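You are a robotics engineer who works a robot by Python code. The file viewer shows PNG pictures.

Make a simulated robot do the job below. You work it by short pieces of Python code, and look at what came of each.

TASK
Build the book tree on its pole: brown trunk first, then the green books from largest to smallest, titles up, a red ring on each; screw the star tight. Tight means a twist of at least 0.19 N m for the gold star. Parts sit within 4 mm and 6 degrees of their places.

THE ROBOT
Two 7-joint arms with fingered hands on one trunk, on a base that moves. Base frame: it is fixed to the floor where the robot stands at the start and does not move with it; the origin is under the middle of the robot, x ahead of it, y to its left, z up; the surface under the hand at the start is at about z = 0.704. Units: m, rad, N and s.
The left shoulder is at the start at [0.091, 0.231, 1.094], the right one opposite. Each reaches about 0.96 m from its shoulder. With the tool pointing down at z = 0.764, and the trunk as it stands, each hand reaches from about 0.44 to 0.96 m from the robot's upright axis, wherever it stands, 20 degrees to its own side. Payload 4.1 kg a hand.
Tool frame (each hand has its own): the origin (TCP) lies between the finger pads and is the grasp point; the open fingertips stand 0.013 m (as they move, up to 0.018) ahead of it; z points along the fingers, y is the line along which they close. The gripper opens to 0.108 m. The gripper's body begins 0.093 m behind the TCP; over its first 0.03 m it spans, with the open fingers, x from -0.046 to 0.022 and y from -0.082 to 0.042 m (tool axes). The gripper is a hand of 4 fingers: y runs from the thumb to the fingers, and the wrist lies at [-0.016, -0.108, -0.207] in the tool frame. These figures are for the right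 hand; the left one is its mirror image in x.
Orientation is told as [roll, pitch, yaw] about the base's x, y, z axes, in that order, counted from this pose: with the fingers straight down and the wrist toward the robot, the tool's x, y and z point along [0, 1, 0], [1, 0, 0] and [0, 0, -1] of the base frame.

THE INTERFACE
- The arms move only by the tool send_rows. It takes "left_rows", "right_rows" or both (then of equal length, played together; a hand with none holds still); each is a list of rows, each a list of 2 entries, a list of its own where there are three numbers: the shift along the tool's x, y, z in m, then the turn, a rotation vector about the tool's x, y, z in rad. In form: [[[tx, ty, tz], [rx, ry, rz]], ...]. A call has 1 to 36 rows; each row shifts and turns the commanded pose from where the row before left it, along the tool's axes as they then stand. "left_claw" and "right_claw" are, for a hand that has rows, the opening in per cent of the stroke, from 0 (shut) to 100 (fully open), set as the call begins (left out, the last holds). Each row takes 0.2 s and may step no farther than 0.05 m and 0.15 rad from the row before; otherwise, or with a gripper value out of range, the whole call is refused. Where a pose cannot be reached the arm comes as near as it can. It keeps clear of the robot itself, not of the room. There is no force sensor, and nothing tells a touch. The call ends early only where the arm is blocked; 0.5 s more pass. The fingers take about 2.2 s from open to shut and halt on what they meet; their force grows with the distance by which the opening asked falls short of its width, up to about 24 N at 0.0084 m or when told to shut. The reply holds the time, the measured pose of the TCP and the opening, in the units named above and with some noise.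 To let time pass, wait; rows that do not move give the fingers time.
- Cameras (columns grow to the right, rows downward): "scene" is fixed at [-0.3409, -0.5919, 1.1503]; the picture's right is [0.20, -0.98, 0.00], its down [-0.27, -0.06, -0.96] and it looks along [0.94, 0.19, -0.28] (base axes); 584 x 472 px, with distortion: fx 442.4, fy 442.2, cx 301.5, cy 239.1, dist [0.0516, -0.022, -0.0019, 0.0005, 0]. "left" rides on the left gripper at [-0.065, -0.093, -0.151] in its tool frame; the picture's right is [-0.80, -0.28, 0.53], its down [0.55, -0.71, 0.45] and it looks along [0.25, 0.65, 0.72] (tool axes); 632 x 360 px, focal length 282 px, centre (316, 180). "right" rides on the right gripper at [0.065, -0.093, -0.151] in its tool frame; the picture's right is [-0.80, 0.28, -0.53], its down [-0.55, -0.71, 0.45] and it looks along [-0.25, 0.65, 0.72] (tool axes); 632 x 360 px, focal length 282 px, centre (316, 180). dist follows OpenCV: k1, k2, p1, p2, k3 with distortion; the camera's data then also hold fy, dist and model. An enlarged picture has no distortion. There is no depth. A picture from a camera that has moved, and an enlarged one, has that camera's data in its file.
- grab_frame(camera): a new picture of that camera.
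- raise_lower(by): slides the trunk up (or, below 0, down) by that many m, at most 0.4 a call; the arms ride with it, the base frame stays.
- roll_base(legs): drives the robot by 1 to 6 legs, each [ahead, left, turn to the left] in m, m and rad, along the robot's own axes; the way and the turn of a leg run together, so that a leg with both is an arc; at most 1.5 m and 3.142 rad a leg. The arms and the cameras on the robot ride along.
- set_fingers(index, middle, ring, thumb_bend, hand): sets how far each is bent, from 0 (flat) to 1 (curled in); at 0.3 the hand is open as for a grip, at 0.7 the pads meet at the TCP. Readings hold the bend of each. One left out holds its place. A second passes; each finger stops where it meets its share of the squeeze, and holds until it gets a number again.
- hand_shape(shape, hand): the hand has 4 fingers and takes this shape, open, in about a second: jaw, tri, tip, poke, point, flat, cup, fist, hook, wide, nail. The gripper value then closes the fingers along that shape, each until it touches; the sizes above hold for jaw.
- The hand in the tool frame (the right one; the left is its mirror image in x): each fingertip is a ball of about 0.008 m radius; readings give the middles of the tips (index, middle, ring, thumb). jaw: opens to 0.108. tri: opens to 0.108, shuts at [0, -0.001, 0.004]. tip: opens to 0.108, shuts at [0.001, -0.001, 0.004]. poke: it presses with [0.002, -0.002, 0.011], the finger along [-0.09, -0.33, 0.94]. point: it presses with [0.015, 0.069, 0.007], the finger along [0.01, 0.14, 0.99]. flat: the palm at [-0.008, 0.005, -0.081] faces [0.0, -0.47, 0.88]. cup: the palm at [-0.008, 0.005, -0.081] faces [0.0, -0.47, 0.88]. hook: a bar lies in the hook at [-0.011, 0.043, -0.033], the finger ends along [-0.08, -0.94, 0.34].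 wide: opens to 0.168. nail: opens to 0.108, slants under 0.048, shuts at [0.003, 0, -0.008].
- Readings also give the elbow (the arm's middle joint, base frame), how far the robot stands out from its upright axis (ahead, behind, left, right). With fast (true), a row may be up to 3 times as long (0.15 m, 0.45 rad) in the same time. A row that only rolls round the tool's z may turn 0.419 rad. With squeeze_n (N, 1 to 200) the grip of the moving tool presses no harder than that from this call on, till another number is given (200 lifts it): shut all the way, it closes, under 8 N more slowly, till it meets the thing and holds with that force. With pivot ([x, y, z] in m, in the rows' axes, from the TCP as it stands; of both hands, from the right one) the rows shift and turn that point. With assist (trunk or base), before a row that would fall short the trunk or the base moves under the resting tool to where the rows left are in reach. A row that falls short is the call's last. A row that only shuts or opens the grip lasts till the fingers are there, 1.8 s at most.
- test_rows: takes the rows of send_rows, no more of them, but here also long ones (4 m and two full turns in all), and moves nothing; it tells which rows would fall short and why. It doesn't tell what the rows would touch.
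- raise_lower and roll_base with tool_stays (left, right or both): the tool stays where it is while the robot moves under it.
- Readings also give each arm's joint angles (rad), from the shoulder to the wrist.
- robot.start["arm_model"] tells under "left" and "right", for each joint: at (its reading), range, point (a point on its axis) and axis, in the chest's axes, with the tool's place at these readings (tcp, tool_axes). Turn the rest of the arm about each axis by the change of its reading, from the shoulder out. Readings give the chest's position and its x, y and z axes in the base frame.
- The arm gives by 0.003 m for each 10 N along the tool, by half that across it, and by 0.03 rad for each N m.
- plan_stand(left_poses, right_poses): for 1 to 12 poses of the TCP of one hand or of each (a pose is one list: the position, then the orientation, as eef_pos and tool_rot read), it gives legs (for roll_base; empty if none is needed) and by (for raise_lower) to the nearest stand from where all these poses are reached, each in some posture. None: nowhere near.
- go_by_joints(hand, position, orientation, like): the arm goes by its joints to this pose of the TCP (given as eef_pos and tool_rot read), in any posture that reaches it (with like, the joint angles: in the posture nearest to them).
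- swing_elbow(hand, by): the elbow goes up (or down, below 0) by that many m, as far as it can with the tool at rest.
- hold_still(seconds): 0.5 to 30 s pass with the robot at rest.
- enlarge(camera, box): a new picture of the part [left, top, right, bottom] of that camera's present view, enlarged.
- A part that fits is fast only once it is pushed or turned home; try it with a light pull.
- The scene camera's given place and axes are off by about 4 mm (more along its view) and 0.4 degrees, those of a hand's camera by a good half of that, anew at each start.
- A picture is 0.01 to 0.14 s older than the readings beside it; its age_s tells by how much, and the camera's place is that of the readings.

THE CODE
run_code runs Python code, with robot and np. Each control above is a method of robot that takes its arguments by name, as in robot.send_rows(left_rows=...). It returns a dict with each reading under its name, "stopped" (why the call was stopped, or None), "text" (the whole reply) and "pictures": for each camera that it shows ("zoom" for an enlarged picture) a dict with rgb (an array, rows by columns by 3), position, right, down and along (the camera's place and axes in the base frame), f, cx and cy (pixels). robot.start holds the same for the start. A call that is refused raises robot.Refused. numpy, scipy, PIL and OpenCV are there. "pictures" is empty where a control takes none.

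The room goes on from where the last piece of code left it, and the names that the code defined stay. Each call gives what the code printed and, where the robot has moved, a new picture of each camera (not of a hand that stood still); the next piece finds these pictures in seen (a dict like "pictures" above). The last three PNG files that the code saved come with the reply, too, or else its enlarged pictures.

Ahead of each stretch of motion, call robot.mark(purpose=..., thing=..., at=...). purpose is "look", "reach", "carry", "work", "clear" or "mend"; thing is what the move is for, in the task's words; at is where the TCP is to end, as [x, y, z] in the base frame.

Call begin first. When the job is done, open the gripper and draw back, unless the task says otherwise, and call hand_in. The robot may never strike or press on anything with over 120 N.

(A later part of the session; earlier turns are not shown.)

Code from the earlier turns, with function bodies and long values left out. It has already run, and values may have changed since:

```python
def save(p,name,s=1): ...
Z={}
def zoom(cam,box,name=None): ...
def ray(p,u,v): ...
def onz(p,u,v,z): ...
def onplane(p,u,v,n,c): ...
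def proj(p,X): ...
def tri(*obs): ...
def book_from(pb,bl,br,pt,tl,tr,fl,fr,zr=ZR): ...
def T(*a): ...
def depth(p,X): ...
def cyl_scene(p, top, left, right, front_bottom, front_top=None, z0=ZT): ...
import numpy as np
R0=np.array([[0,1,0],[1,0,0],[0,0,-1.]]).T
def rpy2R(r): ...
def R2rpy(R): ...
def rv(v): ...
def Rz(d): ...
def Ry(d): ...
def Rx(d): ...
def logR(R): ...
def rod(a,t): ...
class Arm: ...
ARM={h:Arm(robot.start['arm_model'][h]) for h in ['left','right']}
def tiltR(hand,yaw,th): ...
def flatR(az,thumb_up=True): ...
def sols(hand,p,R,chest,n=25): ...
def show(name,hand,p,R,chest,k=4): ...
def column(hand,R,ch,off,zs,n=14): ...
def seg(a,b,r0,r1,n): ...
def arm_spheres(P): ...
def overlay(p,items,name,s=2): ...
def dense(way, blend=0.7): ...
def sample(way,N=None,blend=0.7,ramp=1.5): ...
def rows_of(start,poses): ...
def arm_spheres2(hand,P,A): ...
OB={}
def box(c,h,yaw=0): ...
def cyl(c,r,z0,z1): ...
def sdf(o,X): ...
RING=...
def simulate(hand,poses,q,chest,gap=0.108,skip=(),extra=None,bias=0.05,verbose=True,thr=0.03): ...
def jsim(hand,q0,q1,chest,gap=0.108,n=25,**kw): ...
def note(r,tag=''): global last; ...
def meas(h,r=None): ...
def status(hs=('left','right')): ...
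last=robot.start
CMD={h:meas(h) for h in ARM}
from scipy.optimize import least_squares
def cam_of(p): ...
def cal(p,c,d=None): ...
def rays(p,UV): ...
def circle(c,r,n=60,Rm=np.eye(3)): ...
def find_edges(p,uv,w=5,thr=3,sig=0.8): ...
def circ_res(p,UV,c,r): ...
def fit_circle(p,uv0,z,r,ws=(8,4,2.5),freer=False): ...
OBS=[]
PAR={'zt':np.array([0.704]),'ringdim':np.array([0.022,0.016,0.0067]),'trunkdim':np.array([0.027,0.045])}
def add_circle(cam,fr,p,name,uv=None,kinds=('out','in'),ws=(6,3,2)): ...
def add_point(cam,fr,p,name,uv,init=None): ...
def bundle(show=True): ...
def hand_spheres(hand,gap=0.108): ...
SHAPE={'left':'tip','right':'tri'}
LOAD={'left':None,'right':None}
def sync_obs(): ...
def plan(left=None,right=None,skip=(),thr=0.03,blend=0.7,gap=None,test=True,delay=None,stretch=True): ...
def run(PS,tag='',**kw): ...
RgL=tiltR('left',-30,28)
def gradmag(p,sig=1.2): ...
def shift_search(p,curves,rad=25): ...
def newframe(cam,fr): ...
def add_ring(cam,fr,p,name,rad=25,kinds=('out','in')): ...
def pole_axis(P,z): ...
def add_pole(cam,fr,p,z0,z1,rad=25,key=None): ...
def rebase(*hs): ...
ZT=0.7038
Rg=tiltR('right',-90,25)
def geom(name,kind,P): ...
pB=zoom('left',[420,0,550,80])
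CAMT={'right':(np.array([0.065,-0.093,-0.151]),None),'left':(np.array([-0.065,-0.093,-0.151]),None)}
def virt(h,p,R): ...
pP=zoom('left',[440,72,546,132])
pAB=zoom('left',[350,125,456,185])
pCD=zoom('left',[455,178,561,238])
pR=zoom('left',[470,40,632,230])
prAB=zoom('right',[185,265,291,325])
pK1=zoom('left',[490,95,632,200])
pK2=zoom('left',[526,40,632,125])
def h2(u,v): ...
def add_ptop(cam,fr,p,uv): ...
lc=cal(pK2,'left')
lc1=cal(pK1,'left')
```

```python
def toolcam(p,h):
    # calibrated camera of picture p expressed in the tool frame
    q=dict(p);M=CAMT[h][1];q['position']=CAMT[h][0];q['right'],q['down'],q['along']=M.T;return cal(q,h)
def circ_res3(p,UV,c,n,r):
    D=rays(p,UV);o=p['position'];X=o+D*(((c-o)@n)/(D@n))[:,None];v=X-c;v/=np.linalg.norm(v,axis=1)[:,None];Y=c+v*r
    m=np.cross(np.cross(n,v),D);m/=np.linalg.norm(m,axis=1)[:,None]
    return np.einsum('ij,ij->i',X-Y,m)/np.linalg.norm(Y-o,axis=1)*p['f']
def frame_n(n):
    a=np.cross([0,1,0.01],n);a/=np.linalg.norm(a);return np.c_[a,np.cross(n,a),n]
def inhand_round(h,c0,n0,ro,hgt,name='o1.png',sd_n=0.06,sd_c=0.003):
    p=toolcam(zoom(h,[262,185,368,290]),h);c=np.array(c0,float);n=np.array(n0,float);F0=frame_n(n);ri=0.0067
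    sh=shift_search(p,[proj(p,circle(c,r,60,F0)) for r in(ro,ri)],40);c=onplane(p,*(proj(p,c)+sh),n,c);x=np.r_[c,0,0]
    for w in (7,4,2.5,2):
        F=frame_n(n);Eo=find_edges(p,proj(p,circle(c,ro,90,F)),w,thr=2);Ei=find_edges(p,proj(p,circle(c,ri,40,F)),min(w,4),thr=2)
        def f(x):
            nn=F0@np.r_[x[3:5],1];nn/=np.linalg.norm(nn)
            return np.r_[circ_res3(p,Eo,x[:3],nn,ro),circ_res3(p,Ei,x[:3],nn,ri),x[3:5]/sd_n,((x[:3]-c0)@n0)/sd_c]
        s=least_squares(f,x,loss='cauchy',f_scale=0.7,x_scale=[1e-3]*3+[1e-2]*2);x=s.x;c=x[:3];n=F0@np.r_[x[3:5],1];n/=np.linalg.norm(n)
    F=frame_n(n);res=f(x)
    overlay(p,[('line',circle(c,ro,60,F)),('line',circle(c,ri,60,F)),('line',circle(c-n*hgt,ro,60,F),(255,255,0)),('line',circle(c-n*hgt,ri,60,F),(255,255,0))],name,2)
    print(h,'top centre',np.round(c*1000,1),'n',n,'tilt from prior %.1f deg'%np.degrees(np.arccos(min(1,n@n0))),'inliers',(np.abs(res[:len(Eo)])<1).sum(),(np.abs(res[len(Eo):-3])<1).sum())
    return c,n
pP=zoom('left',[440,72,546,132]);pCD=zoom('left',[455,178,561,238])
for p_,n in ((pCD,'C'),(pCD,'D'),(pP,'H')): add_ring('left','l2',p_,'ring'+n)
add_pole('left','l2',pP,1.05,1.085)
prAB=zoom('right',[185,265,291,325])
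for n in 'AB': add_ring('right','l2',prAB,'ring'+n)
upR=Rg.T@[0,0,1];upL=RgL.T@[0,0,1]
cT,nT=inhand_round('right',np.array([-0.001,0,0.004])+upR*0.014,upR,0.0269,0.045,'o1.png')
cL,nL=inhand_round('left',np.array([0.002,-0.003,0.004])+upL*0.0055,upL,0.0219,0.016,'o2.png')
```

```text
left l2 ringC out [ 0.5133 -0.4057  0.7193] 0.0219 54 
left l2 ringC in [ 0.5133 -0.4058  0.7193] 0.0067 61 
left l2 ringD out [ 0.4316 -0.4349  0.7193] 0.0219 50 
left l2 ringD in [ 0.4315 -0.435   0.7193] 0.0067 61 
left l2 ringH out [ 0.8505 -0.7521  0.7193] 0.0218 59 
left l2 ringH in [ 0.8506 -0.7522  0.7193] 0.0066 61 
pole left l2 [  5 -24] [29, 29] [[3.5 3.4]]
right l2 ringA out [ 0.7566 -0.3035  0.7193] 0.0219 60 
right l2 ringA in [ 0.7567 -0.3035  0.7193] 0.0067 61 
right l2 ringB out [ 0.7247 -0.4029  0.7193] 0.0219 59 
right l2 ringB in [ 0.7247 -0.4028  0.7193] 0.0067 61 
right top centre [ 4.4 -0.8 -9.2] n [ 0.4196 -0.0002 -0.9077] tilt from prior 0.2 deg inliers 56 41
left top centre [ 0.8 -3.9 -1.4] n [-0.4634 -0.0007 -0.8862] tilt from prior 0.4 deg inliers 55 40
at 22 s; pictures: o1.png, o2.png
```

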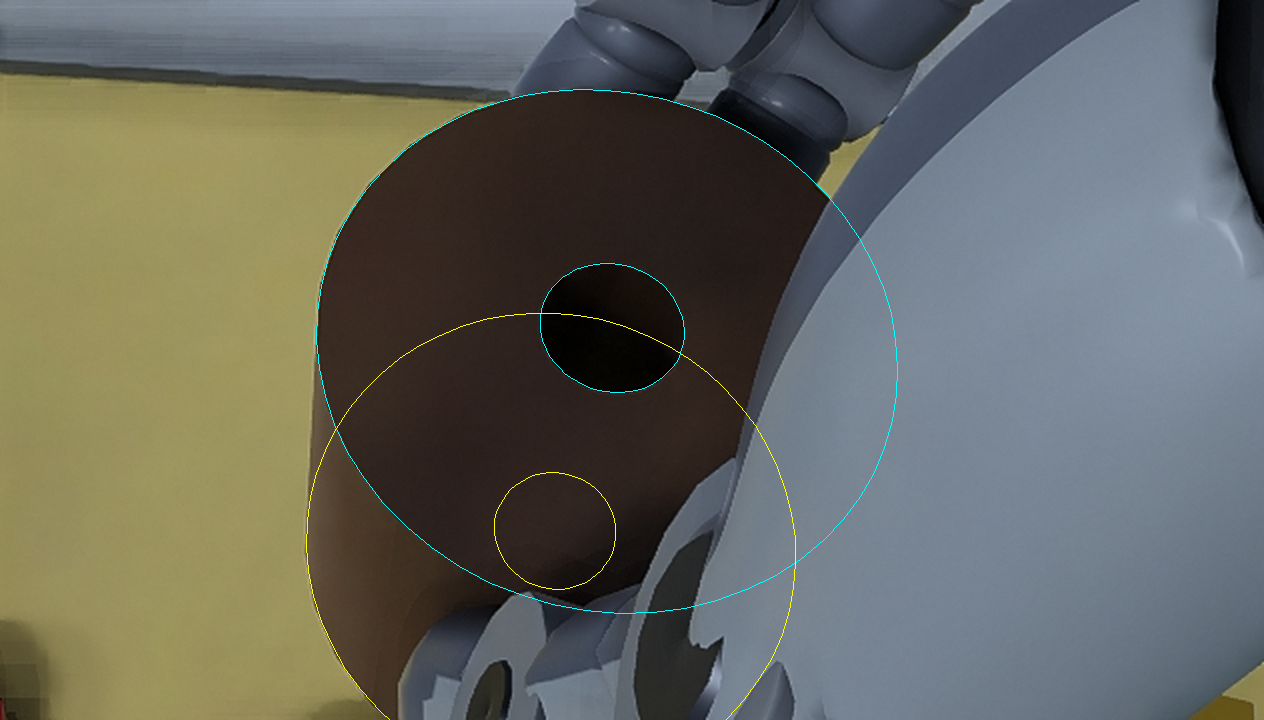

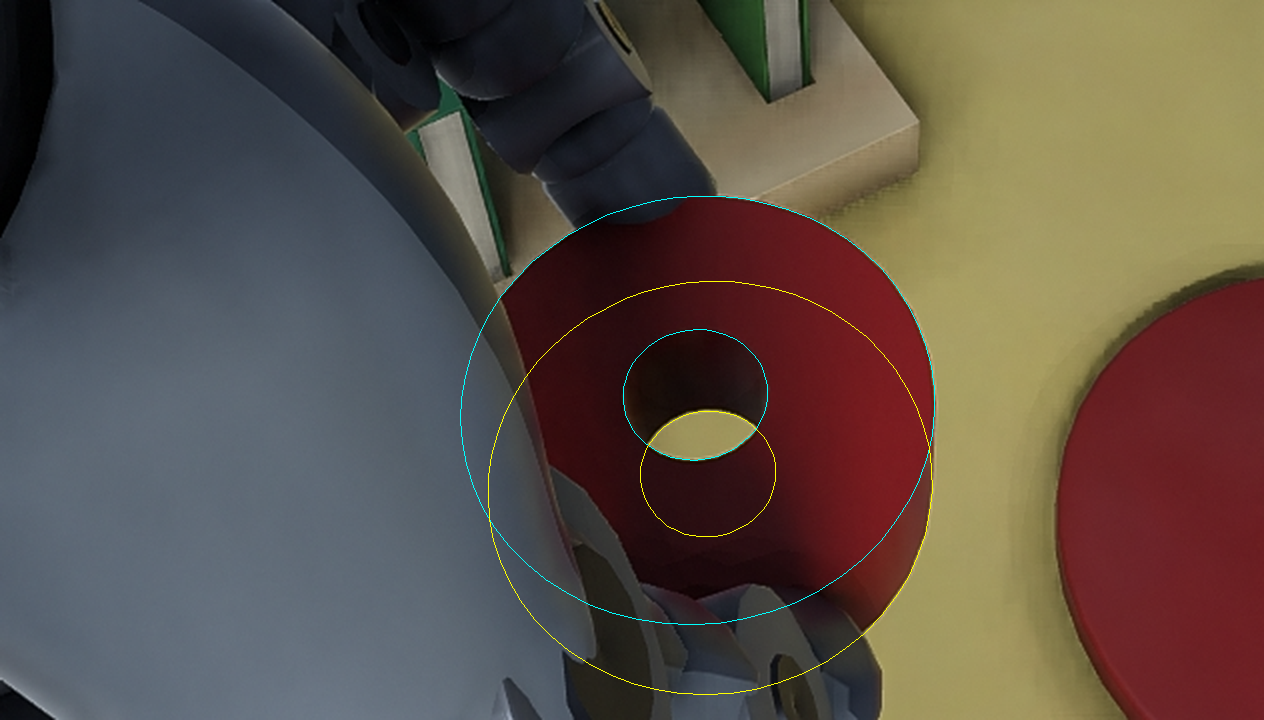

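```python
def pole_at(z): return pole_axis(PAR,np.array([z]))[0]
def level(R,n):
    a=R@n;w=np.cross(a,[0,0,1]);s=np.linalg.norm(w);return R if s<1e-9 else rv(w/s*np.arctan2(s,a[2]))@R
def on_pole(R,cb,z): return (pole_at(z)-R@cb,R)
bundle(False);PT=PAR['ptop'][0];print(PAR['pole'],PAR['poletilt'],PT)
OB['pole']=cyl(PAR['pole'],0.006,ZT,PT)
rebase('right')
cbT=cT-nT*0.045
for yaw in (35,50):
    Rp=level(tiltR('right',yaw,25),nT);top=on_pole(Rp,cbT,PT+0.012)
    PS=plan(right=[(top[0]+[0.05,-0.06,0.025],level(tiltR('right',yaw-15,25),nT)),(top[0]+[0,0,0.015],Rp,0.7),(top[0],Rp,0.4)],thr=0.04,test=False)
    PS2=plan(right=[(top[0]+[0.05,-0.06,0.025],level(tiltR('right',yaw-15,25),nT)),(top[0]+[0,0,0.015],Rp,0.7),(top[0],Rp,0.4),on_pole(Rp,cbT,0.724)],thr=0.06)
```

```text
[ 0.4734 -0.1749] [-0.0011 -0.0009] 1.1074187016042403
right 11 rows err 0.0000 margin 0.41 maxdq 0.10 end q [ 1.85  1.09 -1.13  2.1   1.84 -0.98  1.08] elbow [ 0.32 -0.63  1.26]
     [('load', 'pole', 0.002, 10), ('hand', 'pole', 0.038, 10)]
arm-arm 0.173 at 10
right 20 rows err 0.0000 margin 0.20 maxdq 0.15 end q [ 1.1   0.88 -1.47  2.18  0.7  -0.7   1.35] elbow [ 0.35 -0.64  0.99]
     [('load', 'pole', -0.035, 11), ('load', 'base', -0.01, 19), ('load', 'table', 0.01, 19), ('hand', 'pole', 0.014, 13), ('hand', 'base', 0.019, 19), ('hand', 'table', 0.039, 19), ('arm', 'Verger', 0.049, 19), ('arm', 'Atlas', 0.054, 19)]
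arm-arm 0.170 at 10
every row is in reach
right 13 rows err 0.0000 margin 0.47 maxdq 0.13 end q [ 1.78  1.03 -1.04  1.97  2.05 -1.05  0.7 ] elbow [ 0.34 -0.62  1.24]
     [('load', 'pole', 0.002, 12), ('hand', 'pole', 0.038, 12)]
arm-arm 0.173 at 12
right 22 rows err 0.0000 margin 0.31 maxdq 0.13 end q [ 1.15  0.87 -1.43  2.1   1.12 -0.61  0.84] elbow [ 0.36 -0.64  1.01]
     [('load', 'pole', -0.035, 13), ('load', 'base', -0.01, 21), ('load', 'table', 0.01, 21), ('hand', 'pole', 0.014, 15), ('hand', 'base', 0.019, 21), ('hand', 'table', 0.039, 21)]
arm-arm 0.170 at 12
every row is in reach
at 22 s; pictures: scene
```

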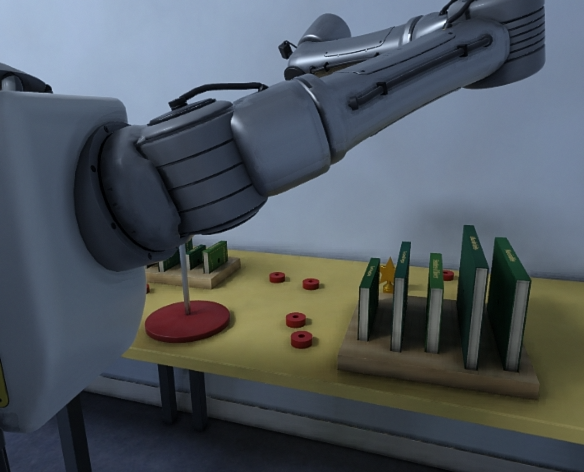

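```python
robot.mark(purpose='carry',thing='brown trunk',at=on_pole(Rp,cbT,0.724)[0].tolist())
run(PS,'top1')
p,R=meas('right');cb=p+R@cbT;print('hole bottom - pole top (mm)',np.round((cb-pole_at(PT))*1000,1),'axis',R@nT)
pP=zoom('left',[440,30,570,130]);pc=cal(pP,'left')
overlay(pc,[('line',circle(cb,0.0269)),('line',circle(cb+[0,0,0.045],0.0269)),('line',circle(pole_at(PT),0.003),(255,255,0))],'o1.png',2)
pr=zoom('right',[220,220,380,360]);prc=cal(pr,'right')
overlay(prc,[('line',pole_axis(PAR,np.linspace(0.73,PT,20))),('line',circle(cb,0.0269))],'o2.png',2)
```

```text
right [ 0.473  -0.1761  1.1518] [0.436 0.001 0.869] gap 0.0432 q [ 1.82  1.05 -1.09  1.98  2.07 -1.01  0.69] elbow [ 0.34 -0.63  1.25]
    off cmd [-1.  -1.6 -2.5] [ 0.08  0.16 -0.21]
t 25.6 chest [-0.0375, -0.1896, 1.0726] base [-0.0382, -0.1895, -0.003]
hole bottom - pole top (mm) [-1.1 -1.6  9.5] axis [ 0.0028 -0.0014  1.    ]
at 26 s; pictures: scene, right, o1.png, o2.png
```

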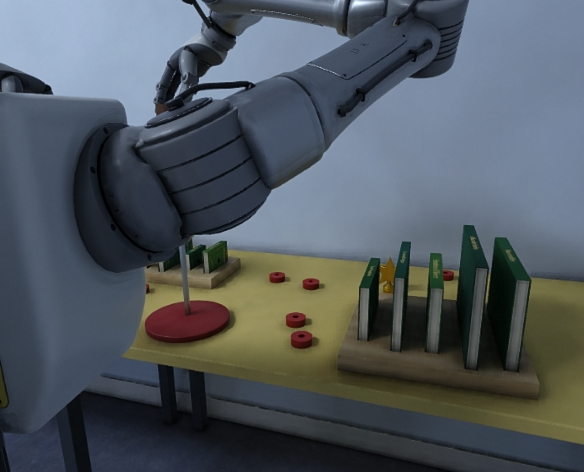

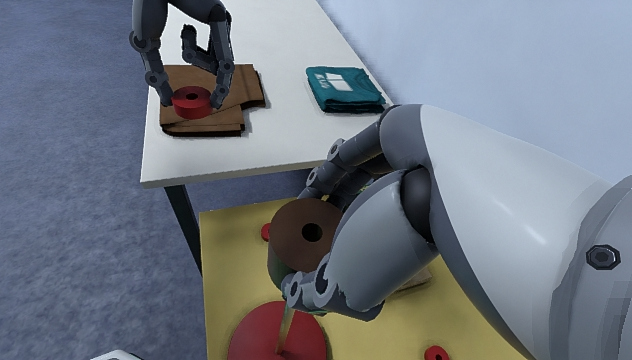

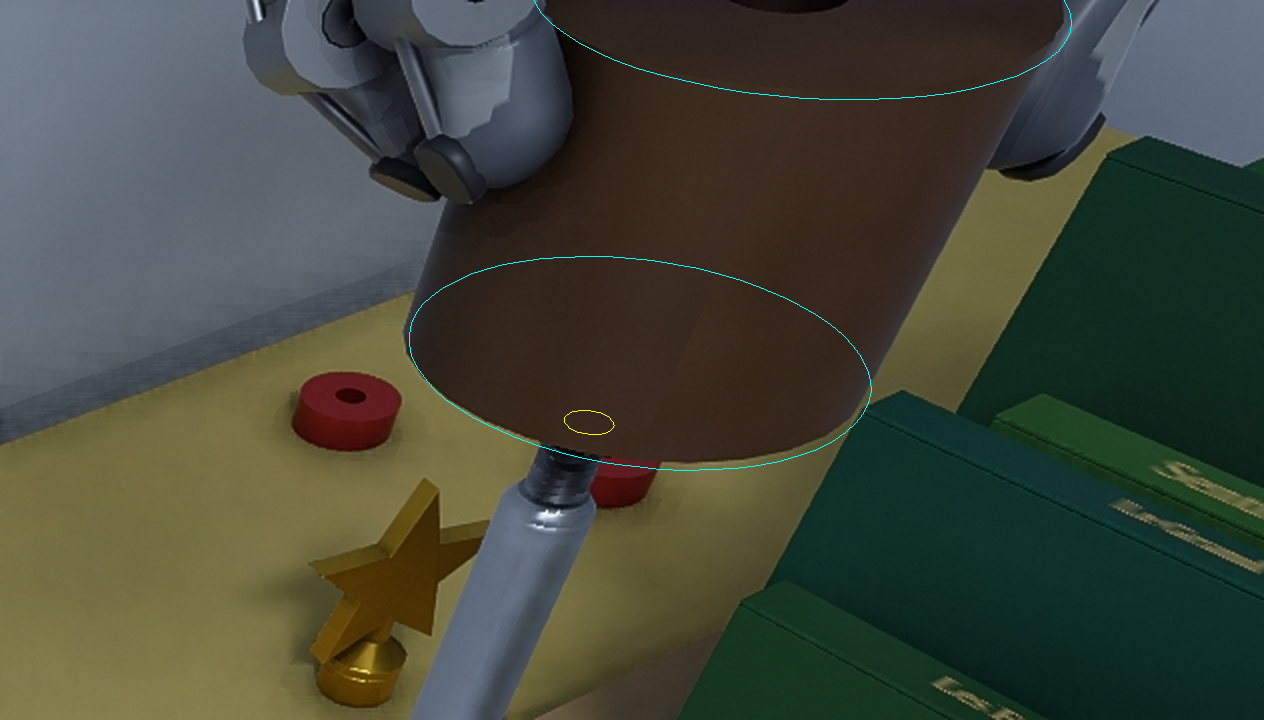

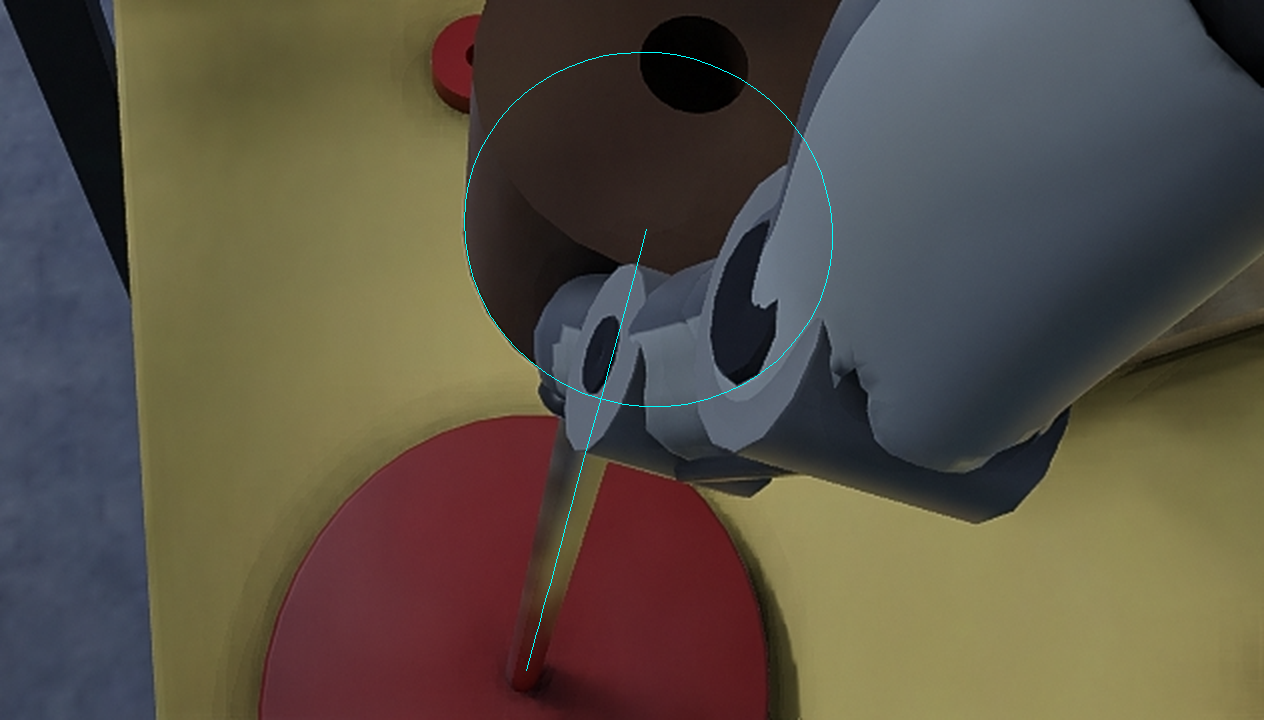

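```python
def foot(p,cam,uv):
    pc=cal(p,cam);a=pole_at(0.72);n=pc['position']-a;n[2]=0;n/=np.linalg.norm(n);return onplane(pc,*uv,n,a+0.006*n)
print(foot(pB,'left',(247,337)),foot(Z['base'],'scene',(292,209)))
try: add_pole('right','top1',pr,0.76,0.92)
except Exception as e: print(e)
rebase('right')
t0=on_pole(Rp,cbT,PT+0.004);t1=on_pole(Rp,cbT,PT-0.022);t2=on_pole(Rp,cbT,PT-0.06)
PS=plan(right=[(t0[0],Rp,0.12),(t1[0],Rp,0.16),(t2[0],Rp,0.35)],blend=0.3,test=False,thr=0)
run(PS,'in1')
p,R=meas('right');cb=p+R@cbT;print('hole bottom - pole (mm)',np.round((cb-pole_at(cb[2]))*1000,1),last['right_fingertips'])
```

```text
[ 0.4717 -0.1689  0.7245] [ 0.4682 -0.177   0.7253]
pole right top1 [  3 -19] [30, 30] [[7.2 6.2]]
right 9 rows err 0.0000 margin 0.43 maxdq 0.03 end q [ 1.67  1.04 -1.1   2.08  1.91 -0.94  0.74] elbow [ 0.35 -0.63  1.21]
     [('load', 'pole', -0.035, 5)]
arm-arm 0.170 at 5
right [ 0.4747 -0.1739  1.0839] [0.436 0.001 0.869] gap 0.0435 q [ 1.74  1.06 -1.17  2.09  1.94 -0.89  0.73] elbow [ 0.34 -0.63  1.22]
    off cmd [0.7 0.5 1.6] [ 0.08  0.16 -0.21]
t 27.9 chest [-0.0369, -0.1886, 1.0731] base [-0.0382, -0.1895, -0.003]
hole bottom - pole (mm) [0.6 0.5 0. ] [[0.0098, 0.0275, 0.0043], [-0.009, 0.0293, 0.0035], [-0.0268, -0.0037, -0.0712], [-0.0033, -0.0318, 0.0029]]
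at 28 s; pictures: scene, right
```

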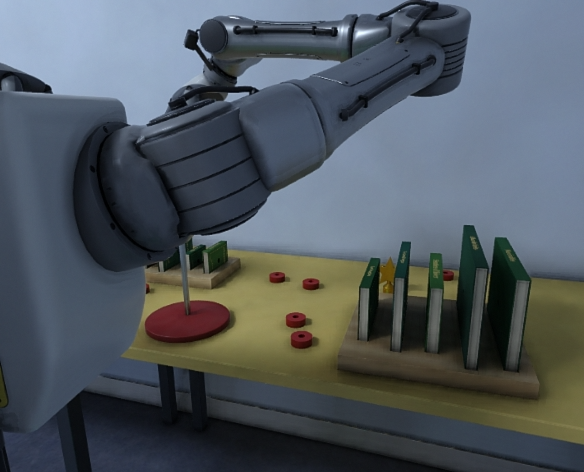

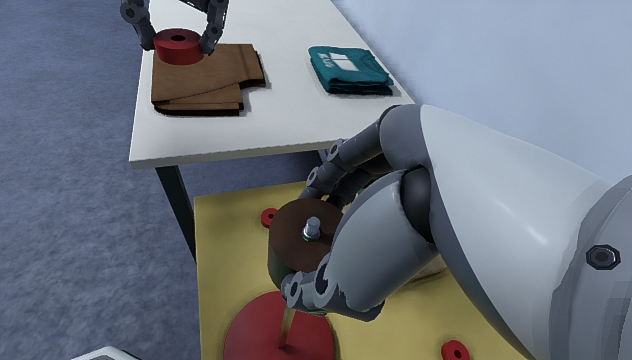

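```python
pr=zoom('right',[262,195,368,255]);save(pr,'o1.png',2);print(proj(cal(pr,'right'),pole_at(PT)))
ZB=0.7245
t1=on_pole(Rp,cbT,ZB+0.02);t2=on_pole(Rp,cbT,ZB+0.0005)
CMD['right']=(CMD['right'][0]+[0.0004,0.0003,0.001],CMD['right'][1])
PS=plan(right=[(t1[0],Rp,0.65),(t2[0],Rp,0.2)],blend=0.5,test=False,thr=0.0)
run(PS,'down1')
p,R=meas('right');cb=p+R@cbT;print('hole bottom',cb,np.round((cb-pole_at(cb[2]))*1000,1),last['right_fingertips'])
```

```text
[312.3513 151.4265]
right 15 rows err 0.0000 margin 0.31 maxdq 0.08 end q [ 1.17  0.88 -1.45  2.1   1.12 -0.6   0.84] elbow [ 0.36 -0.64  1.01]
     [('load', 'pole', -0.035, 0), ('load', 'base', -0.009, 14)]
arm-arm 0.174 at 0
right [ 0.474  -0.174   0.7614] [0.436 0.001 0.869] gap 0.0427 q [ 1.2   0.87 -1.5   2.1   1.08 -0.56  0.89] elbow [ 0.37 -0.63  1.02]
    off cmd [-0.4  0.1  1.6] [ 0.08  0.16 -0.21]
t 31.4 chest [-0.0353, -0.1902, 1.0766] base [-0.0382, -0.1895, -0.003]
hole bottom [ 0.4733 -0.1744  0.7266] [-0.5  0.1  0. ] [[0.0098, 0.0275, 0.0043], [-0.009, 0.0293, 0.0035], [-0.0268, -0.0037, -0.0712], [-0.0033, -0.0318, 0.0029]]
at 31 s; pictures: scene, right, o1.png
```

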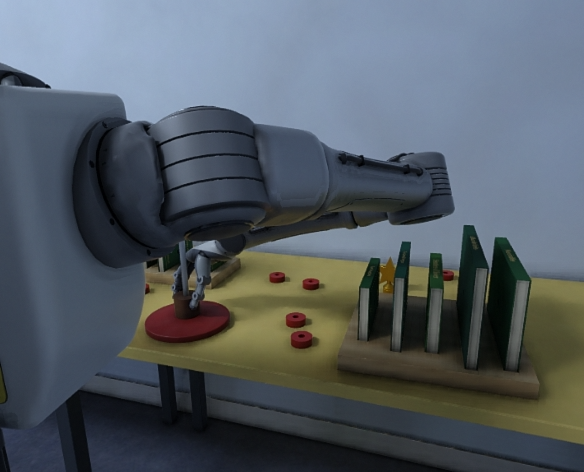

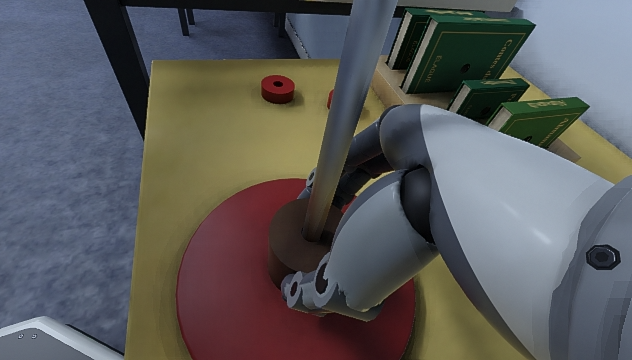

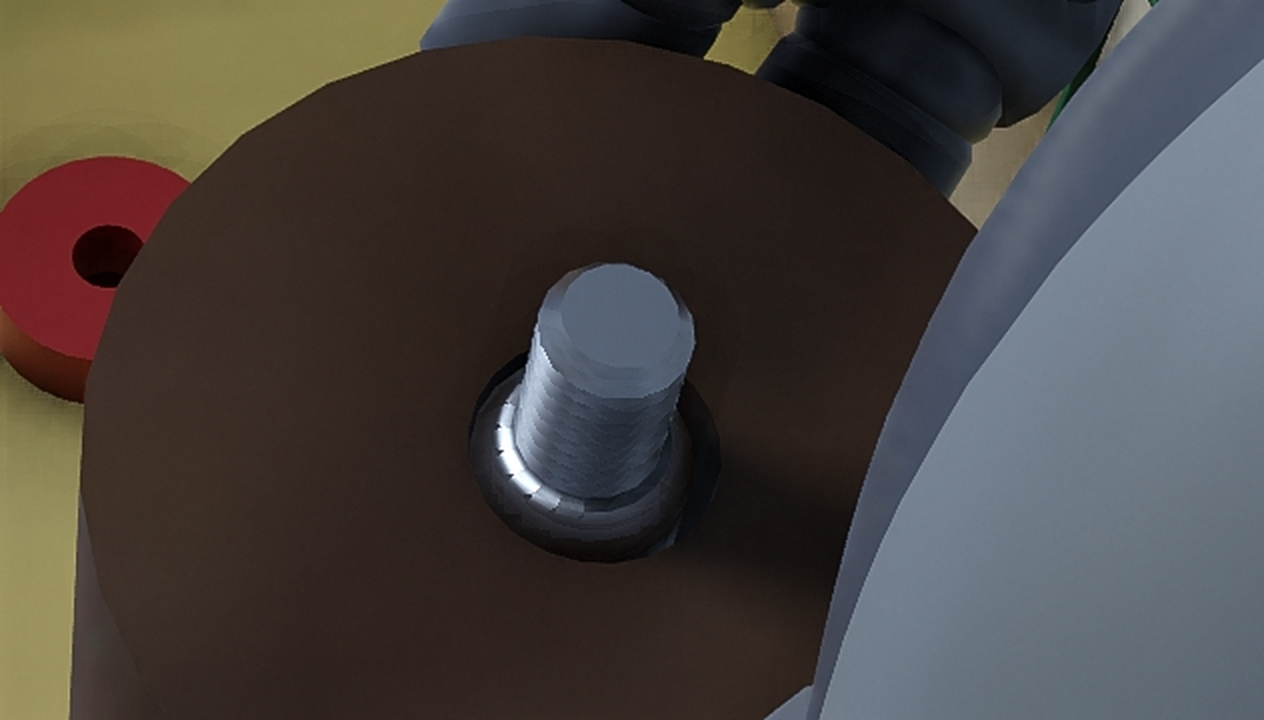

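```python
add_ptop('right','in1',pr,h2(621,315))
pF=zoom('right',[225,55,331,115]);add_ring('right','down1',pF,'ringF')
pp=zoom('right',[280,0,420,200]);add_pole('right','down1',pp,0.79,0.86)
bundle(False);print(PAR['pole'],PAR['poletilt'],PAR['ptop'],PAR['zt'],PAR['cam_right'])
sc=lambda k:cal(Z[k],'scene')
def bk(top,L,pt,tl,tr,fl,fr):
    n=(onz(sc(pt),*tl,top)+onz(sc(pt),*tr,top))/2;f=(onz(sc(pt),*fl,top)+onz(sc(pt),*fr,top))/2
    return n,f,np.linalg.norm(onz(sc(pt),*tl,top)-onz(sc(pt),*tr,top))
ax=np.array([np.cos(np.radians(-4.6)),np.sin(np.radians(-4.6)),0]);ay=np.cross([0,0,1],ax);c0=np.array([0.4974,-0.5643,0])
BK={}
for nm,far,top,a in [('Foug',(0.5841,-0.5712),0.8393,('R1',(162,192),(201,195),(206,84),(239,85))),('Verger',(0.6022,-0.635),0.8742,('R1',(289,154),(331,156),(319,24),(351,25))),('Sentiers',(0.5854,-0.6957),0.8564,('R1',(419,193),(470,196),(421,66),(462,68))),('Atlas',(0.6178,-0.7603),0.9122,('R2',(192,277),(263,281),(132,52),(183,55))),('Erables',(0.6,-0.821),0.893,('R2',(400,342),(481,347),(294,117),(353,120)))]:
    n,f,t=bk(top,0,*a);F=np.r_[far,top];mid=(n+F)/2
    BK[nm]=dict(mid=mid,L=np.linalg.norm(F-n),W=top-0.7108,t=t,yaw=-4.6)
    print(nm,mid,'L %.4f W %.4f t %.4f'%(BK[nm]['L'],BK[nm]['W'],t),'yaw %.2f'%np.degrees(np.arctan2(*(F-n)[[1,0]])),'along %.4f across %.4f'%((mid-c0)@ax,(mid-c0)@ay))
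    OB[nm]=box(mid-[0,0,BK[nm]['W']/2],[BK[nm]['L']/2,t/2,BK[nm]['W']/2],-4.6)
```

```text
right down1 ringF out [0.5341 0.0657 0.7193] 0.0218 60 
right down1 ringF in [0.5341 0.0657 0.7193] 0.0067 61 
pole right down1 [  2 -25] [24, 27] [[6.6 6. ]]
[ 0.473 -0.175] [-0.001 -0.001] [1.1073] [0.7031] [ 0.0003 -0.0002  0.0004  0.0007  0.002   0.0011]
Foug [ 0.4966 -0.5643  0.8393] L 0.1756 W 0.1285 t 0.0193 yaw -4.51 along -0.0008 across -0.0001
Verger [ 0.4919 -0.6263  0.8742] L 0.2213 W 0.1634 t 0.0192 yaw -4.52 along -0.0005 across -0.0622
Sentiers [ 0.4865 -0.6878  0.8564] L 0.1985 W 0.1456 t 0.0230 yaw -4.55 along -0.0010 across -0.1240
Atlas [ 0.4813 -0.7496  0.9122] L 0.2739 W 0.2014 t 0.0197 yaw -4.49 along -0.0012 across -0.1860
Erables [ 0.4761 -0.8111  0.893 ] L 0.2487 W 0.1822 t 0.0221 yaw -4.55 along -0.0015 across -0.2477
at 31 s; pictures: 087_zoom.png, 088_zoom.png
```

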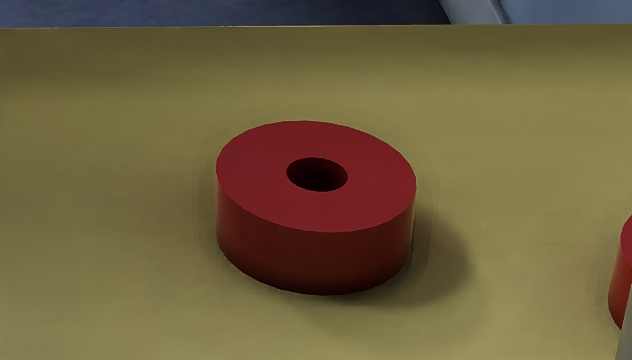

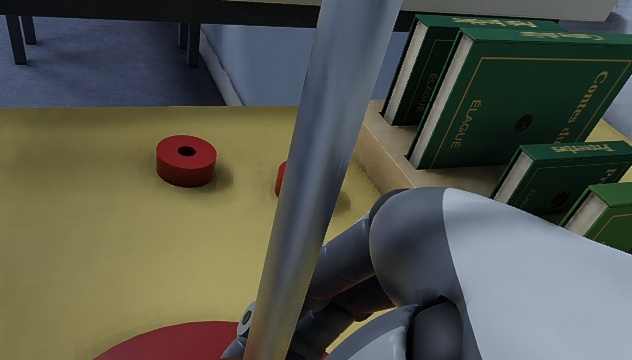

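```python
def book_grasp(nm,d,xh=-0.004):
    b=BK[nm];R=tiltR('right',90+b['yaw'],0);return b['mid']-[0,0,d]-R@[xh,0,0],R
def book_load(nm,d,xh=-0.004):
    b=BK[nm];xs=np.linspace(-b['L']/2+0.01,b['L']/2-0.01,9)+xh;zs=np.linspace(0.01,b['W']-0.01,7)-d
    C=np.array([[x,0,z] for x in xs for z in zs]);return C,np.full(len(C),b['t']/2+0.002)
OB['trunk']=cyl(PAR['pole'],0.027,0.7245,0.7695);LOAD['right']=None
gA,RA=book_grasp('Atlas',0.052);preA=gA+[0,0,0.052+0.045]
p0,R0_=CMD['right'];lean=R0_[:,0]*[1,1,0];lean/=np.linalg.norm(lean)
w1=(p0-lean*0.05+[0,0,0.03],R0_,0.6);w2=(p0-lean*0.12+[0,0,0.12],R0_)
ch=np.array(last['chest position'])
q2,_=simulate('right',sample([CMD['right'],w1,w2]),np.array(last['right_joint angles']),ch,gap=0.072,thr=0.05)
for mid in ([(np.array([0.53,-0.5,1.0]),tiltR('right',70,10))],[(np.array([0.55,-0.5,0.96]),tiltR('right',50,0))],[(np.array([0.56,-0.45,0.94]),tiltR('right',50,-15)),(np.array([0.52,-0.62,0.99]),tiltR('right',70,-10))]):
    q,_=simulate('right',sample([CMD['right'],w1,w2]+mid+[(preA+[0,0.03,0.03],RA),(preA,RA)]),np.array(last['right_joint angles']),ch,gap=0.072,thr=0.04)
qA,e,P=ARM['right'].ik(preA,RA,[1.19,1.7,-1.67,1.32,-0.52,1.33,1.18],ch,it=60,bias=0.1);print(np.round(qA,2),e)
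jsim('right',q2,qA,ch,gap=0.072)
```

```text
right 7 rows err 0.0000 margin 0.42 maxdq 0.17 end q [ 1.41  1.03 -1.36  1.9   1.86 -0.7   0.3 ] elbow [ 0.36 -0.66  1.12]
     [('hand', 'trunk', 0.008, 0), ('hand', 'pole', 0.021, 0), ('hand', 'base', 0.024, 0), ('hand', 'table', 0.044, 0)]
right 19 rows err 0.0000 margin 0.42 maxdq 0.19 end q [ 1.08  1.66 -0.96  1.4   2.4  -1.59 -1.42] elbow [ 0.15 -0.79  1.16]
     [('hand', 'trunk', 0.008, 0), ('hand', 'pole', 0.021, 0), ('hand', 'base', 0.024, 0)]
right 19 rows err 0.0000 margin 0.42 maxdq 0.26 end q [ 1.21  1.68 -1.13  1.4   2.43 -1.56 -1.45] elbow [ 0.15 -0.78  1.17]
     [('hand', 'trunk', 0.008, 0), ('hand', 'pole', 0.021, 0), ('hand', 'base', 0.024, 0)]
right 19 rows err 0.0000 margin 0.26 maxdq 0.34 end q [ 1.36  1.68 -1.33  1.4   2.47 -1.53 -1.48] elbow [ 0.15 -0.78  1.19]
     [('hand', 'trunk', 0.008, 0), ('hand', 'pole', 0.022, 0), ('hand', 'base', 0.025, 0)]
[ 1.33  1.66 -1.59  1.13 -0.58  1.56  1.29] 1.5276651597290617e-05
[[0.57, -0.25, 0.88], [0.71, -0.33, 0.95], [0.77, -0.42, 1.04], [0.75, -0.48, 1.09], [0.69, -0.54, 1.08], [0.6, -0.62, 1.01], [0.48, -0.75, 0.96]]
     [('hand', 'Atlas', 0.04, 23), ('hand', 'Erables', 0.054, 24), ('hand', 'Sentiers', 0.089, 24), ('hand', 'Verger', 0.09, 23), ('hand', 'pole', 0.105, 0)]
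at 31 s; pictures: none, as the robot has not moved
```

```python
preA=gA+[0,0.0,0.052+0.075]
qA,e,P=ARM['right'].ik(preA,RA,[1.19,1.7,-1.67,1.32,-0.52,1.33,1.18],ch,it=60,bias=0.1);print(np.round(qA,2),e)
def dev(hand,q0,q1,ch):
    T_=np.array([ARM[hand].fk(q0+(q1-q0)*s,ch)[0] for s in np.linspace(0,1,21)]);d=T_[-1]-T_[0];d/=np.linalg.norm(d)
    return np.linalg.norm(np.cross(T_-T_[0],d),axis=1).max(),np.linalg.norm(np.diff(T_,axis=0),axis=1).sum()
for pos,yaw,th in [((0.57,-0.30,0.95),50,25),((0.58,-0.36,0.98),50,45),((0.60,-0.40,1.0),40,50),((0.60,-0.40,1.0),40,20),((0.6,-0.42,1.02),30,45)]:
    w3=(np.array(pos),tiltR('right',yaw,th))
    q3,_=simulate('right',sample([CMD['right'],w1,w3]),np.array(last['right_joint angles']),ch,gap=0.072,thr=0.0)
    print(dev('right',q3,qA,ch));jsim('right',q3,qA,ch,gap=0.072)
```

```text
[ 1.38  1.66 -1.58  1.11 -0.6   1.62  1.33] 1.8263654181181384e-05
right 9 rows err 0.0000 margin 0.42 maxdq 0.16 end q [ 1.44  1.14 -1.23  1.87  2.04 -0.87  0.19] elbow [ 0.33 -0.68  1.15]
     []
(np.float64(0.3170715268878007), np.float64(0.8419123100673787))
[[0.57, -0.3, 0.95], [0.72, -0.39, 1.02], [0.78, -0.48, 1.12], [0.76, -0.53, 1.18], [0.7, -0.56, 1.15], [0.61, -0.63, 1.06], [0.48, -0.75, 0.99]]
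     [('hand', 'Atlas', 0.071, 24), ('hand', 'Erables', 0.083, 24), ('hand', 'Sentiers', 0.119, 24), ('hand', 'Verger', 0.122, 24), ('hand', 'pole', 0.131, 0)]
right 10 rows err 0.0000 margin 0.42 maxdq 0.26 end q [ 1.27  1.12 -0.98  1.54  2.41 -1.18 -0.02] elbow [ 0.32 -0.69  1.1 ]
     []
(np.float64(0.354332548309109), np.float64(0.9371364274051028))
[[0.58, -0.36, 0.98], [0.74, -0.48, 0.99], [0.82, -0.61, 1.09], [0.8, -0.66, 1.18], [0.74, -0.64, 1.19], [0.63, -0.65, 1.09], [0.48, -0.75, 0.99]]
     [('hand', 'Atlas', 0.071, 24), ('hand', 'Erables', 0.083, 24), ('hand', 'Sentiers', 0.119, 24), ('hand', 'Verger', 0.122, 24), ('hand', 'wall', 0.122, 9)]
right 11 rows err 0.0000 margin 0.42 maxdq 0.24 end q [ 1.22  1.19 -0.92  1.49  2.43 -1.16  0.07] elbow [ 0.3  -0.71  1.1 ]
     []
(np.float64(0.3467337087667155), np.float64(0.9168080129628333))
[[0.6, -0.4, 1.0], [0.75, -0.53, 1.0], [0.81, -0.66, 1.1], [0.8, -0.69, 1.2], [0.73, -0.66, 1.19], [0.63, -0.66, 1.09], [0.48, -0.75, 0.99]]
     [('hand', 'Atlas', 0.071, 24), ('hand', 'Erables', 0.083, 24), ('hand', 'Sentiers', 0.119, 24), ('hand', 'Verger', 0.122, 24), ('hand', 'wall', 0.127, 8)]
right 11 rows err 0.0000 margin 0.42 maxdq 0.13 end q [ 1.48  1.31 -1.22  1.82  2.03 -0.94  0.19] elbow [ 0.28 -0.72  1.18]
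     []
(np.float64(0.3064720937506512), np.float64(0.7803878827894126))
[[0.6, -0.4, 1.0], [0.73, -0.49, 1.07], [0.78, -0.57, 1.16], [0.76, -0.6, 1.21], [0.7, -0.6, 1.18], [0.61, -0.65, 1.08], [0.48, -0.75, 0.99]]
     [('hand', 'Atlas', 0.071, 24), ('hand', 'Erables', 0.083, 24), ('hand', 'Sentiers', 0.119, 24), ('hand', 'Verger', 0.122, 24), ('hand', 'wall', 0.173, 8)]
right 12 rows err 0.0000 margin 0.42 maxdq 0.18 end q [ 1.27  1.33 -0.98  1.66  2.34 -0.98  0.23] elbow [ 0.27 -0.74  1.13]
     []
(np.float64(0.3222452913522766), np.float64(0.8345581666349691))
[[0.6, -0.42, 1.02], [0.74, -0.54, 1.05], [0.79, -0.65, 1.15], [0.76, -0.67, 1.22], [0.7, -0.64, 1.2], [0.61, -0.66, 1.09], [0.48, -0.75, 0.99]]
     [('hand', 'Atlas', 0.071, 24), ('hand', 'Erables', 0.083, 24), ('hand', 'Sentiers', 0.119, 24), ('hand', 'Verger', 0.122, 24), ('hand', 'wall', 0.156, 8)]
at 31 s; pictures: none, as the robot has not moved
```

```python
def wrist_path(hand,q0,q1,pts,ch,n=16,prof=lambda s:s):
    # TCP follows the polyline pts; joints 3,5,6,7 blend from q0 to q1; joints 1,2,4 solve for position
    pts=np.array(pts);d=np.r_[0,np.cumsum(np.linalg.norm(np.diff(pts,axis=0),axis=1))];d/=d[-1];out=[];q=q0.copy()
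    for s in np.linspace(0,1,n+1)[1:]:
        p=np.array([np.interp(s,d,pts[:,i]) for i in range(3)]);qq=q0+(q1-q0)*prof(s);q[[2,4,5,6]]=qq[[2,4,5,6]]
        for k in range(30):
            x,R,P,A=ARM[hand].fk(q,ch);J=np.cross(A,x-P).T[:,[0,1,3]];q[[0,1,3]]+=np.linalg.solve(J.T@J+1e-5*np.eye(3),J.T@(p-x))
        out.append((x,R,q.copy()))
    return out
qn=np.array(last['right_joint angles'])
w1=(p0-lean*0.055+[0,0,0.012],R0_,0.6)
q1_,_=simulate('right',sample([CMD['right'],w1]),qn,ch,gap=0.072,thr=0.03)
qA2,e,P=ARM['right'].ik(preA,RA,[1.6,1.66,-1.9,1.2,-0.4,1.4,1.2],ch,it=60,bias=0.0);print(qA2,e)
for pts in ([w1[0],[0.58,-0.30,0.85],[0.58,-0.48,0.98],[0.51,-0.68,1.02],preA],):
    wp=wrist_path('right',q1_,qA2,pts,ch)
    for x,R,q in wp[::2]: print(np.round(x,2),np.round(np.degrees(R2rpy(R))),np.round(q,2))
    way=[w1]+[(x,R) for x,R,q in wp[:-1]]+[(preA,RA)]
    for b in (0.0,0.05,0.2):
        poses=sample([CMD['right']]+way);q,_=simulate('right',poses,qn,ch,gap=0.072,thr=0.05,bias=b)
```

```text
right 4 rows err 0.0000 margin 0.42 maxdq 0.12 end q [ 1.28  0.93 -1.52  2.01  1.4  -0.5   0.62] elbow [ 0.37 -0.64  1.06]
     [('hand', 'trunk', 0.008, 0), ('hand', 'pole', 0.021, 0), ('hand', 'base', 0.022, 0)]
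[ 1.636   1.6632 -1.9396  1.1238 -0.5049  1.5756  1.2677] 2.2359514585961428e-05
[ 0.54 -0.24  0.8 ] [23. -7. 48.] [ 1.28  1.04 -1.55  2.05  1.28 -0.37  0.66]
[ 0.57 -0.29  0.84] [ 18. -21.  46.] [ 1.28  1.2  -1.6   2.06  1.04 -0.11  0.74]
[ 0.58 -0.36  0.89] [ 12. -31.  50.] [ 1.28  1.37 -1.65  2.05  0.8   0.15  0.82]
[ 0.58 -0.42  0.94] [  2. -38.  59.] [ 1.31  1.52 -1.7   1.97  0.57  0.41  0.9 ]
[ 0.58 -0.49  0.98] [-11. -37.  72.] [ 1.39  1.62 -1.76  1.82  0.33  0.67  0.98]
[ 0.55 -0.57  1.  ] [-16. -30.  80.] [ 1.45  1.7  -1.81  1.66  0.09  0.93  1.06]
[ 0.52 -0.64  1.01] [-16. -19.  85.] [ 1.56  1.75 -1.86  1.47 -0.15  1.19  1.15]
[ 0.49 -0.72  1.  ] [-8. -7. 86.] [ 1.63  1.71 -1.91  1.25 -0.39  1.45  1.23]
right 20 rows err 0.0002 margin 0.01 maxdq 0.35 end q [ 2.05  1.6  -2.56  1.15 -0.3   1.5   1.13] elbow [ 0.17 -0.76  1.24]
     [('hand', 'trunk', 0.009, 0), ('hand', 'base', 0.022, 0), ('hand', 'pole', 0.022, 0), ('hand', 'table', 0.042, 0)]
right 20 rows err 0.0000 margin 0.40 maxdq 0.37 end q [ 1.69  1.66 -2.02  1.13 -0.48  1.57  1.25] elbow [ 0.16 -0.77  1.21]
     [('hand', 'trunk', 0.009, 0), ('hand', 'base', 0.022, 0), ('hand', 'pole', 0.022, 0), ('hand', 'table', 0.042, 0)]
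right 20 rows err 0.0000 margin 0.19 maxdq 0.48 end q [ 0.72  1.51 -0.27  1.39  2.19 -1.82 -1.22] elbow [ 0.16 -0.79  1.1 ]
     [('hand', 'trunk', 0.009, 0), ('hand', 'base', 0.022, 0), ('hand', 'pole', 0.022, 0), ('hand', 'table', 0.042, 0)]
at 31 s; pictures: none, as the robot has not moved
```

```python
def bookR(yaw,tilt): return Rz(yaw)@R0@Rx(tilt)   # tilt 90: thumb up, fingers point to azimuth yaw-180
print(np.round(bookR(270,90),2),np.round(flatR(90),2))
def carry_way(g,yaw0,az,ptop,zl,via=None,n=6):
    way=[(np.r_[g[:2],g[2]+0.03],bookR(yaw0,0),0.3),(np.r_[g[:2],zl],bookR(yaw0,0),0.8)]
    a=np.r_[g[:2],zl];Rf=bookR(az+180,90);b=ptop+[0,0,0.03]-Rf[:,2]*0.16
    for s in np.linspace(0,1,n+1)[1:]:
        p=a+(b-a)*s;p[2]=a[2]+(b[2]-a[2])*min(1,s*1.6)
        if via is not None: p=p+np.array(via)*np.sin(np.pi*s)
        way.append((p,bookR(yaw0+(az+180-yaw0)*s,90*s),0.9))
    return way+[(ptop+[0,0,0.02],Rf,0.8),(ptop,Rf,0.4)]
SHAPE['right']='jaw'
for q_start in (qA,qA2):
  for az in (70,85):
    Rf=bookR(az+180,90);hole=np.array([-0.004,0,0.1007-0.052]);pt=pole_at(PT+0.022)-Rf@hole
    way=[(preA,RA),(gA,RA)]
    q,_=simulate('right',sample(way),q_start,ch,gap=0.034,skip=['Atlas'],thr=0.03,bias=0.02)
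    q,_=simulate('right',sample([(gA,RA)]+carry_way(gA,85.4,az,pt,1.06,via=[0.04,0,0])),q,ch,gap=0.012,skip=['Atlas','rackR','table'],extra=book_load('Atlas',0.052),thr=0.04,bias=0.02)
    q,_=simulate('right',sample([(pt,Rf),(np.r_[pt[:2],0.78],Rf)]),q,ch,gap=0.012,skip=['Atlas'],thr=0.06,bias=0.02)
    print()
```

```text
[[ 1. -0.  0.]
 [-0. -0.  1.]
 [ 0. -1. -0.]] [[ 1.  0.  0.]
 [-0.  0.  1.]
 [ 0. -1.  0.]]
right 5 rows err 0.0000 margin 0.41 maxdq 0.07 end q [ 1.16  1.61 -1.63  1.17 -0.52  1.39  1.17] elbow [ 0.17 -0.79  1.14]
     [('hand', 'Erables', -0.001, 4), ('hand', 'Sentiers', 0.014, 4)]
right 42 rows err 0.0000 margin 0.10 maxdq 0.17 end q [ 1.74  1.4  -1.42  2.14 -1.    0.6  -0.24] elbow [ 0.25 -0.72  1.23]
     [('hand', 'Erables', 0.005, 0), ('load', 'pole', 0.01, 41), ('hand', 'Sentiers', 0.023, 0), ('hand', 'pole', 0.032, 41), ('load', 'Sentiers', 0.039, 5), ('load', 'Erables', 0.039, 6)]
right 10 rows err 0.0000 margin 0.30 maxdq 0.19 end q [ 1.17  1.09 -1.62  2.04 -2.05  0.2   0.19] elbow [ 0.32 -0.7   1.05]
     [('hand', 'base', 0.001, 9), ('hand', 'trunk', 0.01, 9), ('hand', 'table', 0.021, 9), ('hand', 'pole', 0.031, 0), ('arm', 'Verger', 0.054, 9)]

right 5 rows err 0.0000 margin 0.41 maxdq 0.07 end q [ 1.16  1.61 -1.63  1.17 -0.52  1.39  1.17] elbow [ 0.17 -0.79  1.14]
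     [('hand', 'Erables', -0.001, 4), ('hand', 'Sentiers', 0.014, 4)]
right 44 rows err 0.0000 margin 0.08 maxdq 0.15 end q [ 1.59  1.34 -1.33  1.98 -0.7   0.78 -0.76] elbow [ 0.27 -0.72  1.2 ]
     [('hand', 'Erables', 0.005, 0), ('load', 'pole', 0.01, 43), ('hand', 'Sentiers', 0.023, 0), ('hand', 'pole', 0.032, 43), ('load', 'Sentiers', 0.039, 5), ('load', 'Erables', 0.039, 6)]
right 10 rows err 0.0000 margin 0.47 maxdq 0.08 end q [ 0.96  1.07 -1.47  1.86 -0.96  0.4  -1.2 ] elbow [ 0.29 -0.71  1.  ]
     [('arm', 'Verger', -0.004, 9), ('hand', 'base', 0.001, 9), ('arm', 'Foug', 0.006, 9), ('hand', 'trunk', 0.01, 9), ('hand', 'table', 0.021, 9), ('hand', 'pole', 0.031, 0), ('arm', 'Sentiers', 0.035, 9)]

right 5 rows err 0.0000 margin 0.45 maxdq 0.07 end q [ 1.38  1.61 -1.94  1.19 -0.42  1.35  1.1 ] elbow [ 0.17 -0.78  1.16]
     [('hand', 'Erables', -0.001, 4), ('hand', 'Sentiers', 0.014, 4)]
right 42 rows err 0.0000 margin 0.16 maxdq 0.17 end q [ 1.85  1.41 -1.57  2.15 -0.93  0.54 -0.31] elbow [ 0.24 -0.72  1.25]
     [('hand', 'Erables', 0.005, 0), ('load', 'pole', 0.01, 41), ('hand', 'Sentiers', 0.023, 0), ('hand', 'pole', 0.032, 41), ('load', 'Sentiers', 0.039, 5), ('load', 'Erables', 0.039, 6)]
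right 10 rows err 0.0000 margin 0.30 maxdq 0.29 end q [ 1.2   1.08 -1.65  2.05 -2.12  0.19  0.28] elbow [ 0.32 -0.69  1.06]
     [('hand', 'base', 0.001, 9), ('hand', 'trunk', 0.01, 9), ('hand', 'table', 0.021, 9), ('hand', 'pole', 0.031, 0)]

right 5 rows err 0.0000 margin 0.45 maxdq 0.07 end q [ 1.38  1.61 -1.94  1.19 -0.42  1.35  1.1 ] elbow [ 0.17 -0.78  1.16]
     [('hand', 'Erables', -0.001, 4), ('hand', 'Sentiers', 0.014, 4)]
right 44 rows err 0.0000 margin 0.14 maxdq 0.15 end q [ 1.69  1.35 -1.47  2.   -0.63  0.73 -0.83] elbow [ 0.27 -0.72  1.22]
     [('hand', 'Erables', 0.005, 0), ('load', 'pole', 0.01, 43), ('hand', 'Sentiers', 0.023, 0), ('hand', 'pole', 0.032, 43), ('load', 'Sentiers', 0.039, 5), ('load', 'Erables', 0.039, 6)]
right 10 rows err 0.0000 margin 0.45 maxdq 0.09 end q [ 1.01  1.08 -1.56  1.87 -0.87  0.35 -1.28] elbow [ 0.3  -0.71  1.01]
     [('hand', 'base', 0.001, 9), ('arm', 'Verger', 0.003, 9), ('arm', 'Foug', 0.009, 9), ('hand', 'trunk', 0.01, 9), ('hand', 'table', 0.021, 9), ('hand', 'pole', 0.031, 0), ('arm', 'Sentiers', 0.043, 9)]
at 31 s; pictures: none, as the robot has not moved
```

```python
SHAPE['right']='tri'
wp=wrist_path('right',q1_,qA2,[w1[0],[0.58,-0.30,0.85],[0.58,-0.48,0.98],[0.51,-0.68,1.02],preA],ch)
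way=[w1]+[(x,R,0.9) for x,R,q in wp[:-1]]+[(preA,RA)]
PS=plan(right=way,gap={'right':0.072},thr=0.03)
Rf=bookR(250,90);pt=pole_at(PT+0.022)-Rf@np.array([-0.004,0,0.0487])
ext=[(w[0],w[1]) for w in carry_way(gA,85.4,70,pt,1.06,via=[0.04,0,0])[1:]]
print(robot.test_rows(right_rows=rows_of(CMD['right'],PS['right']+ext))['text'])
```

```text
right 21 rows err 0.0000 margin 0.39 maxdq 0.40 end q [ 1.69  1.66 -2.01  1.13 -0.49  1.57  1.25] elbow [ 0.16 -0.77  1.21]
     [('hand', 'trunk', 0.009, 0), ('hand', 'base', 0.022, 0), ('hand', 'pole', 0.023, 0)]
arm-arm 0.307 at 0
every row is in reach
every row is in reach
right fingertips at the last pose, as now bent (base frame): [[0.472, -0.222, 1.102], [0.454, -0.215, 1.101], [0.412, -0.28, 1.135], [0.46, -0.218, 1.162]]
at 31 s; pictures: scene
```

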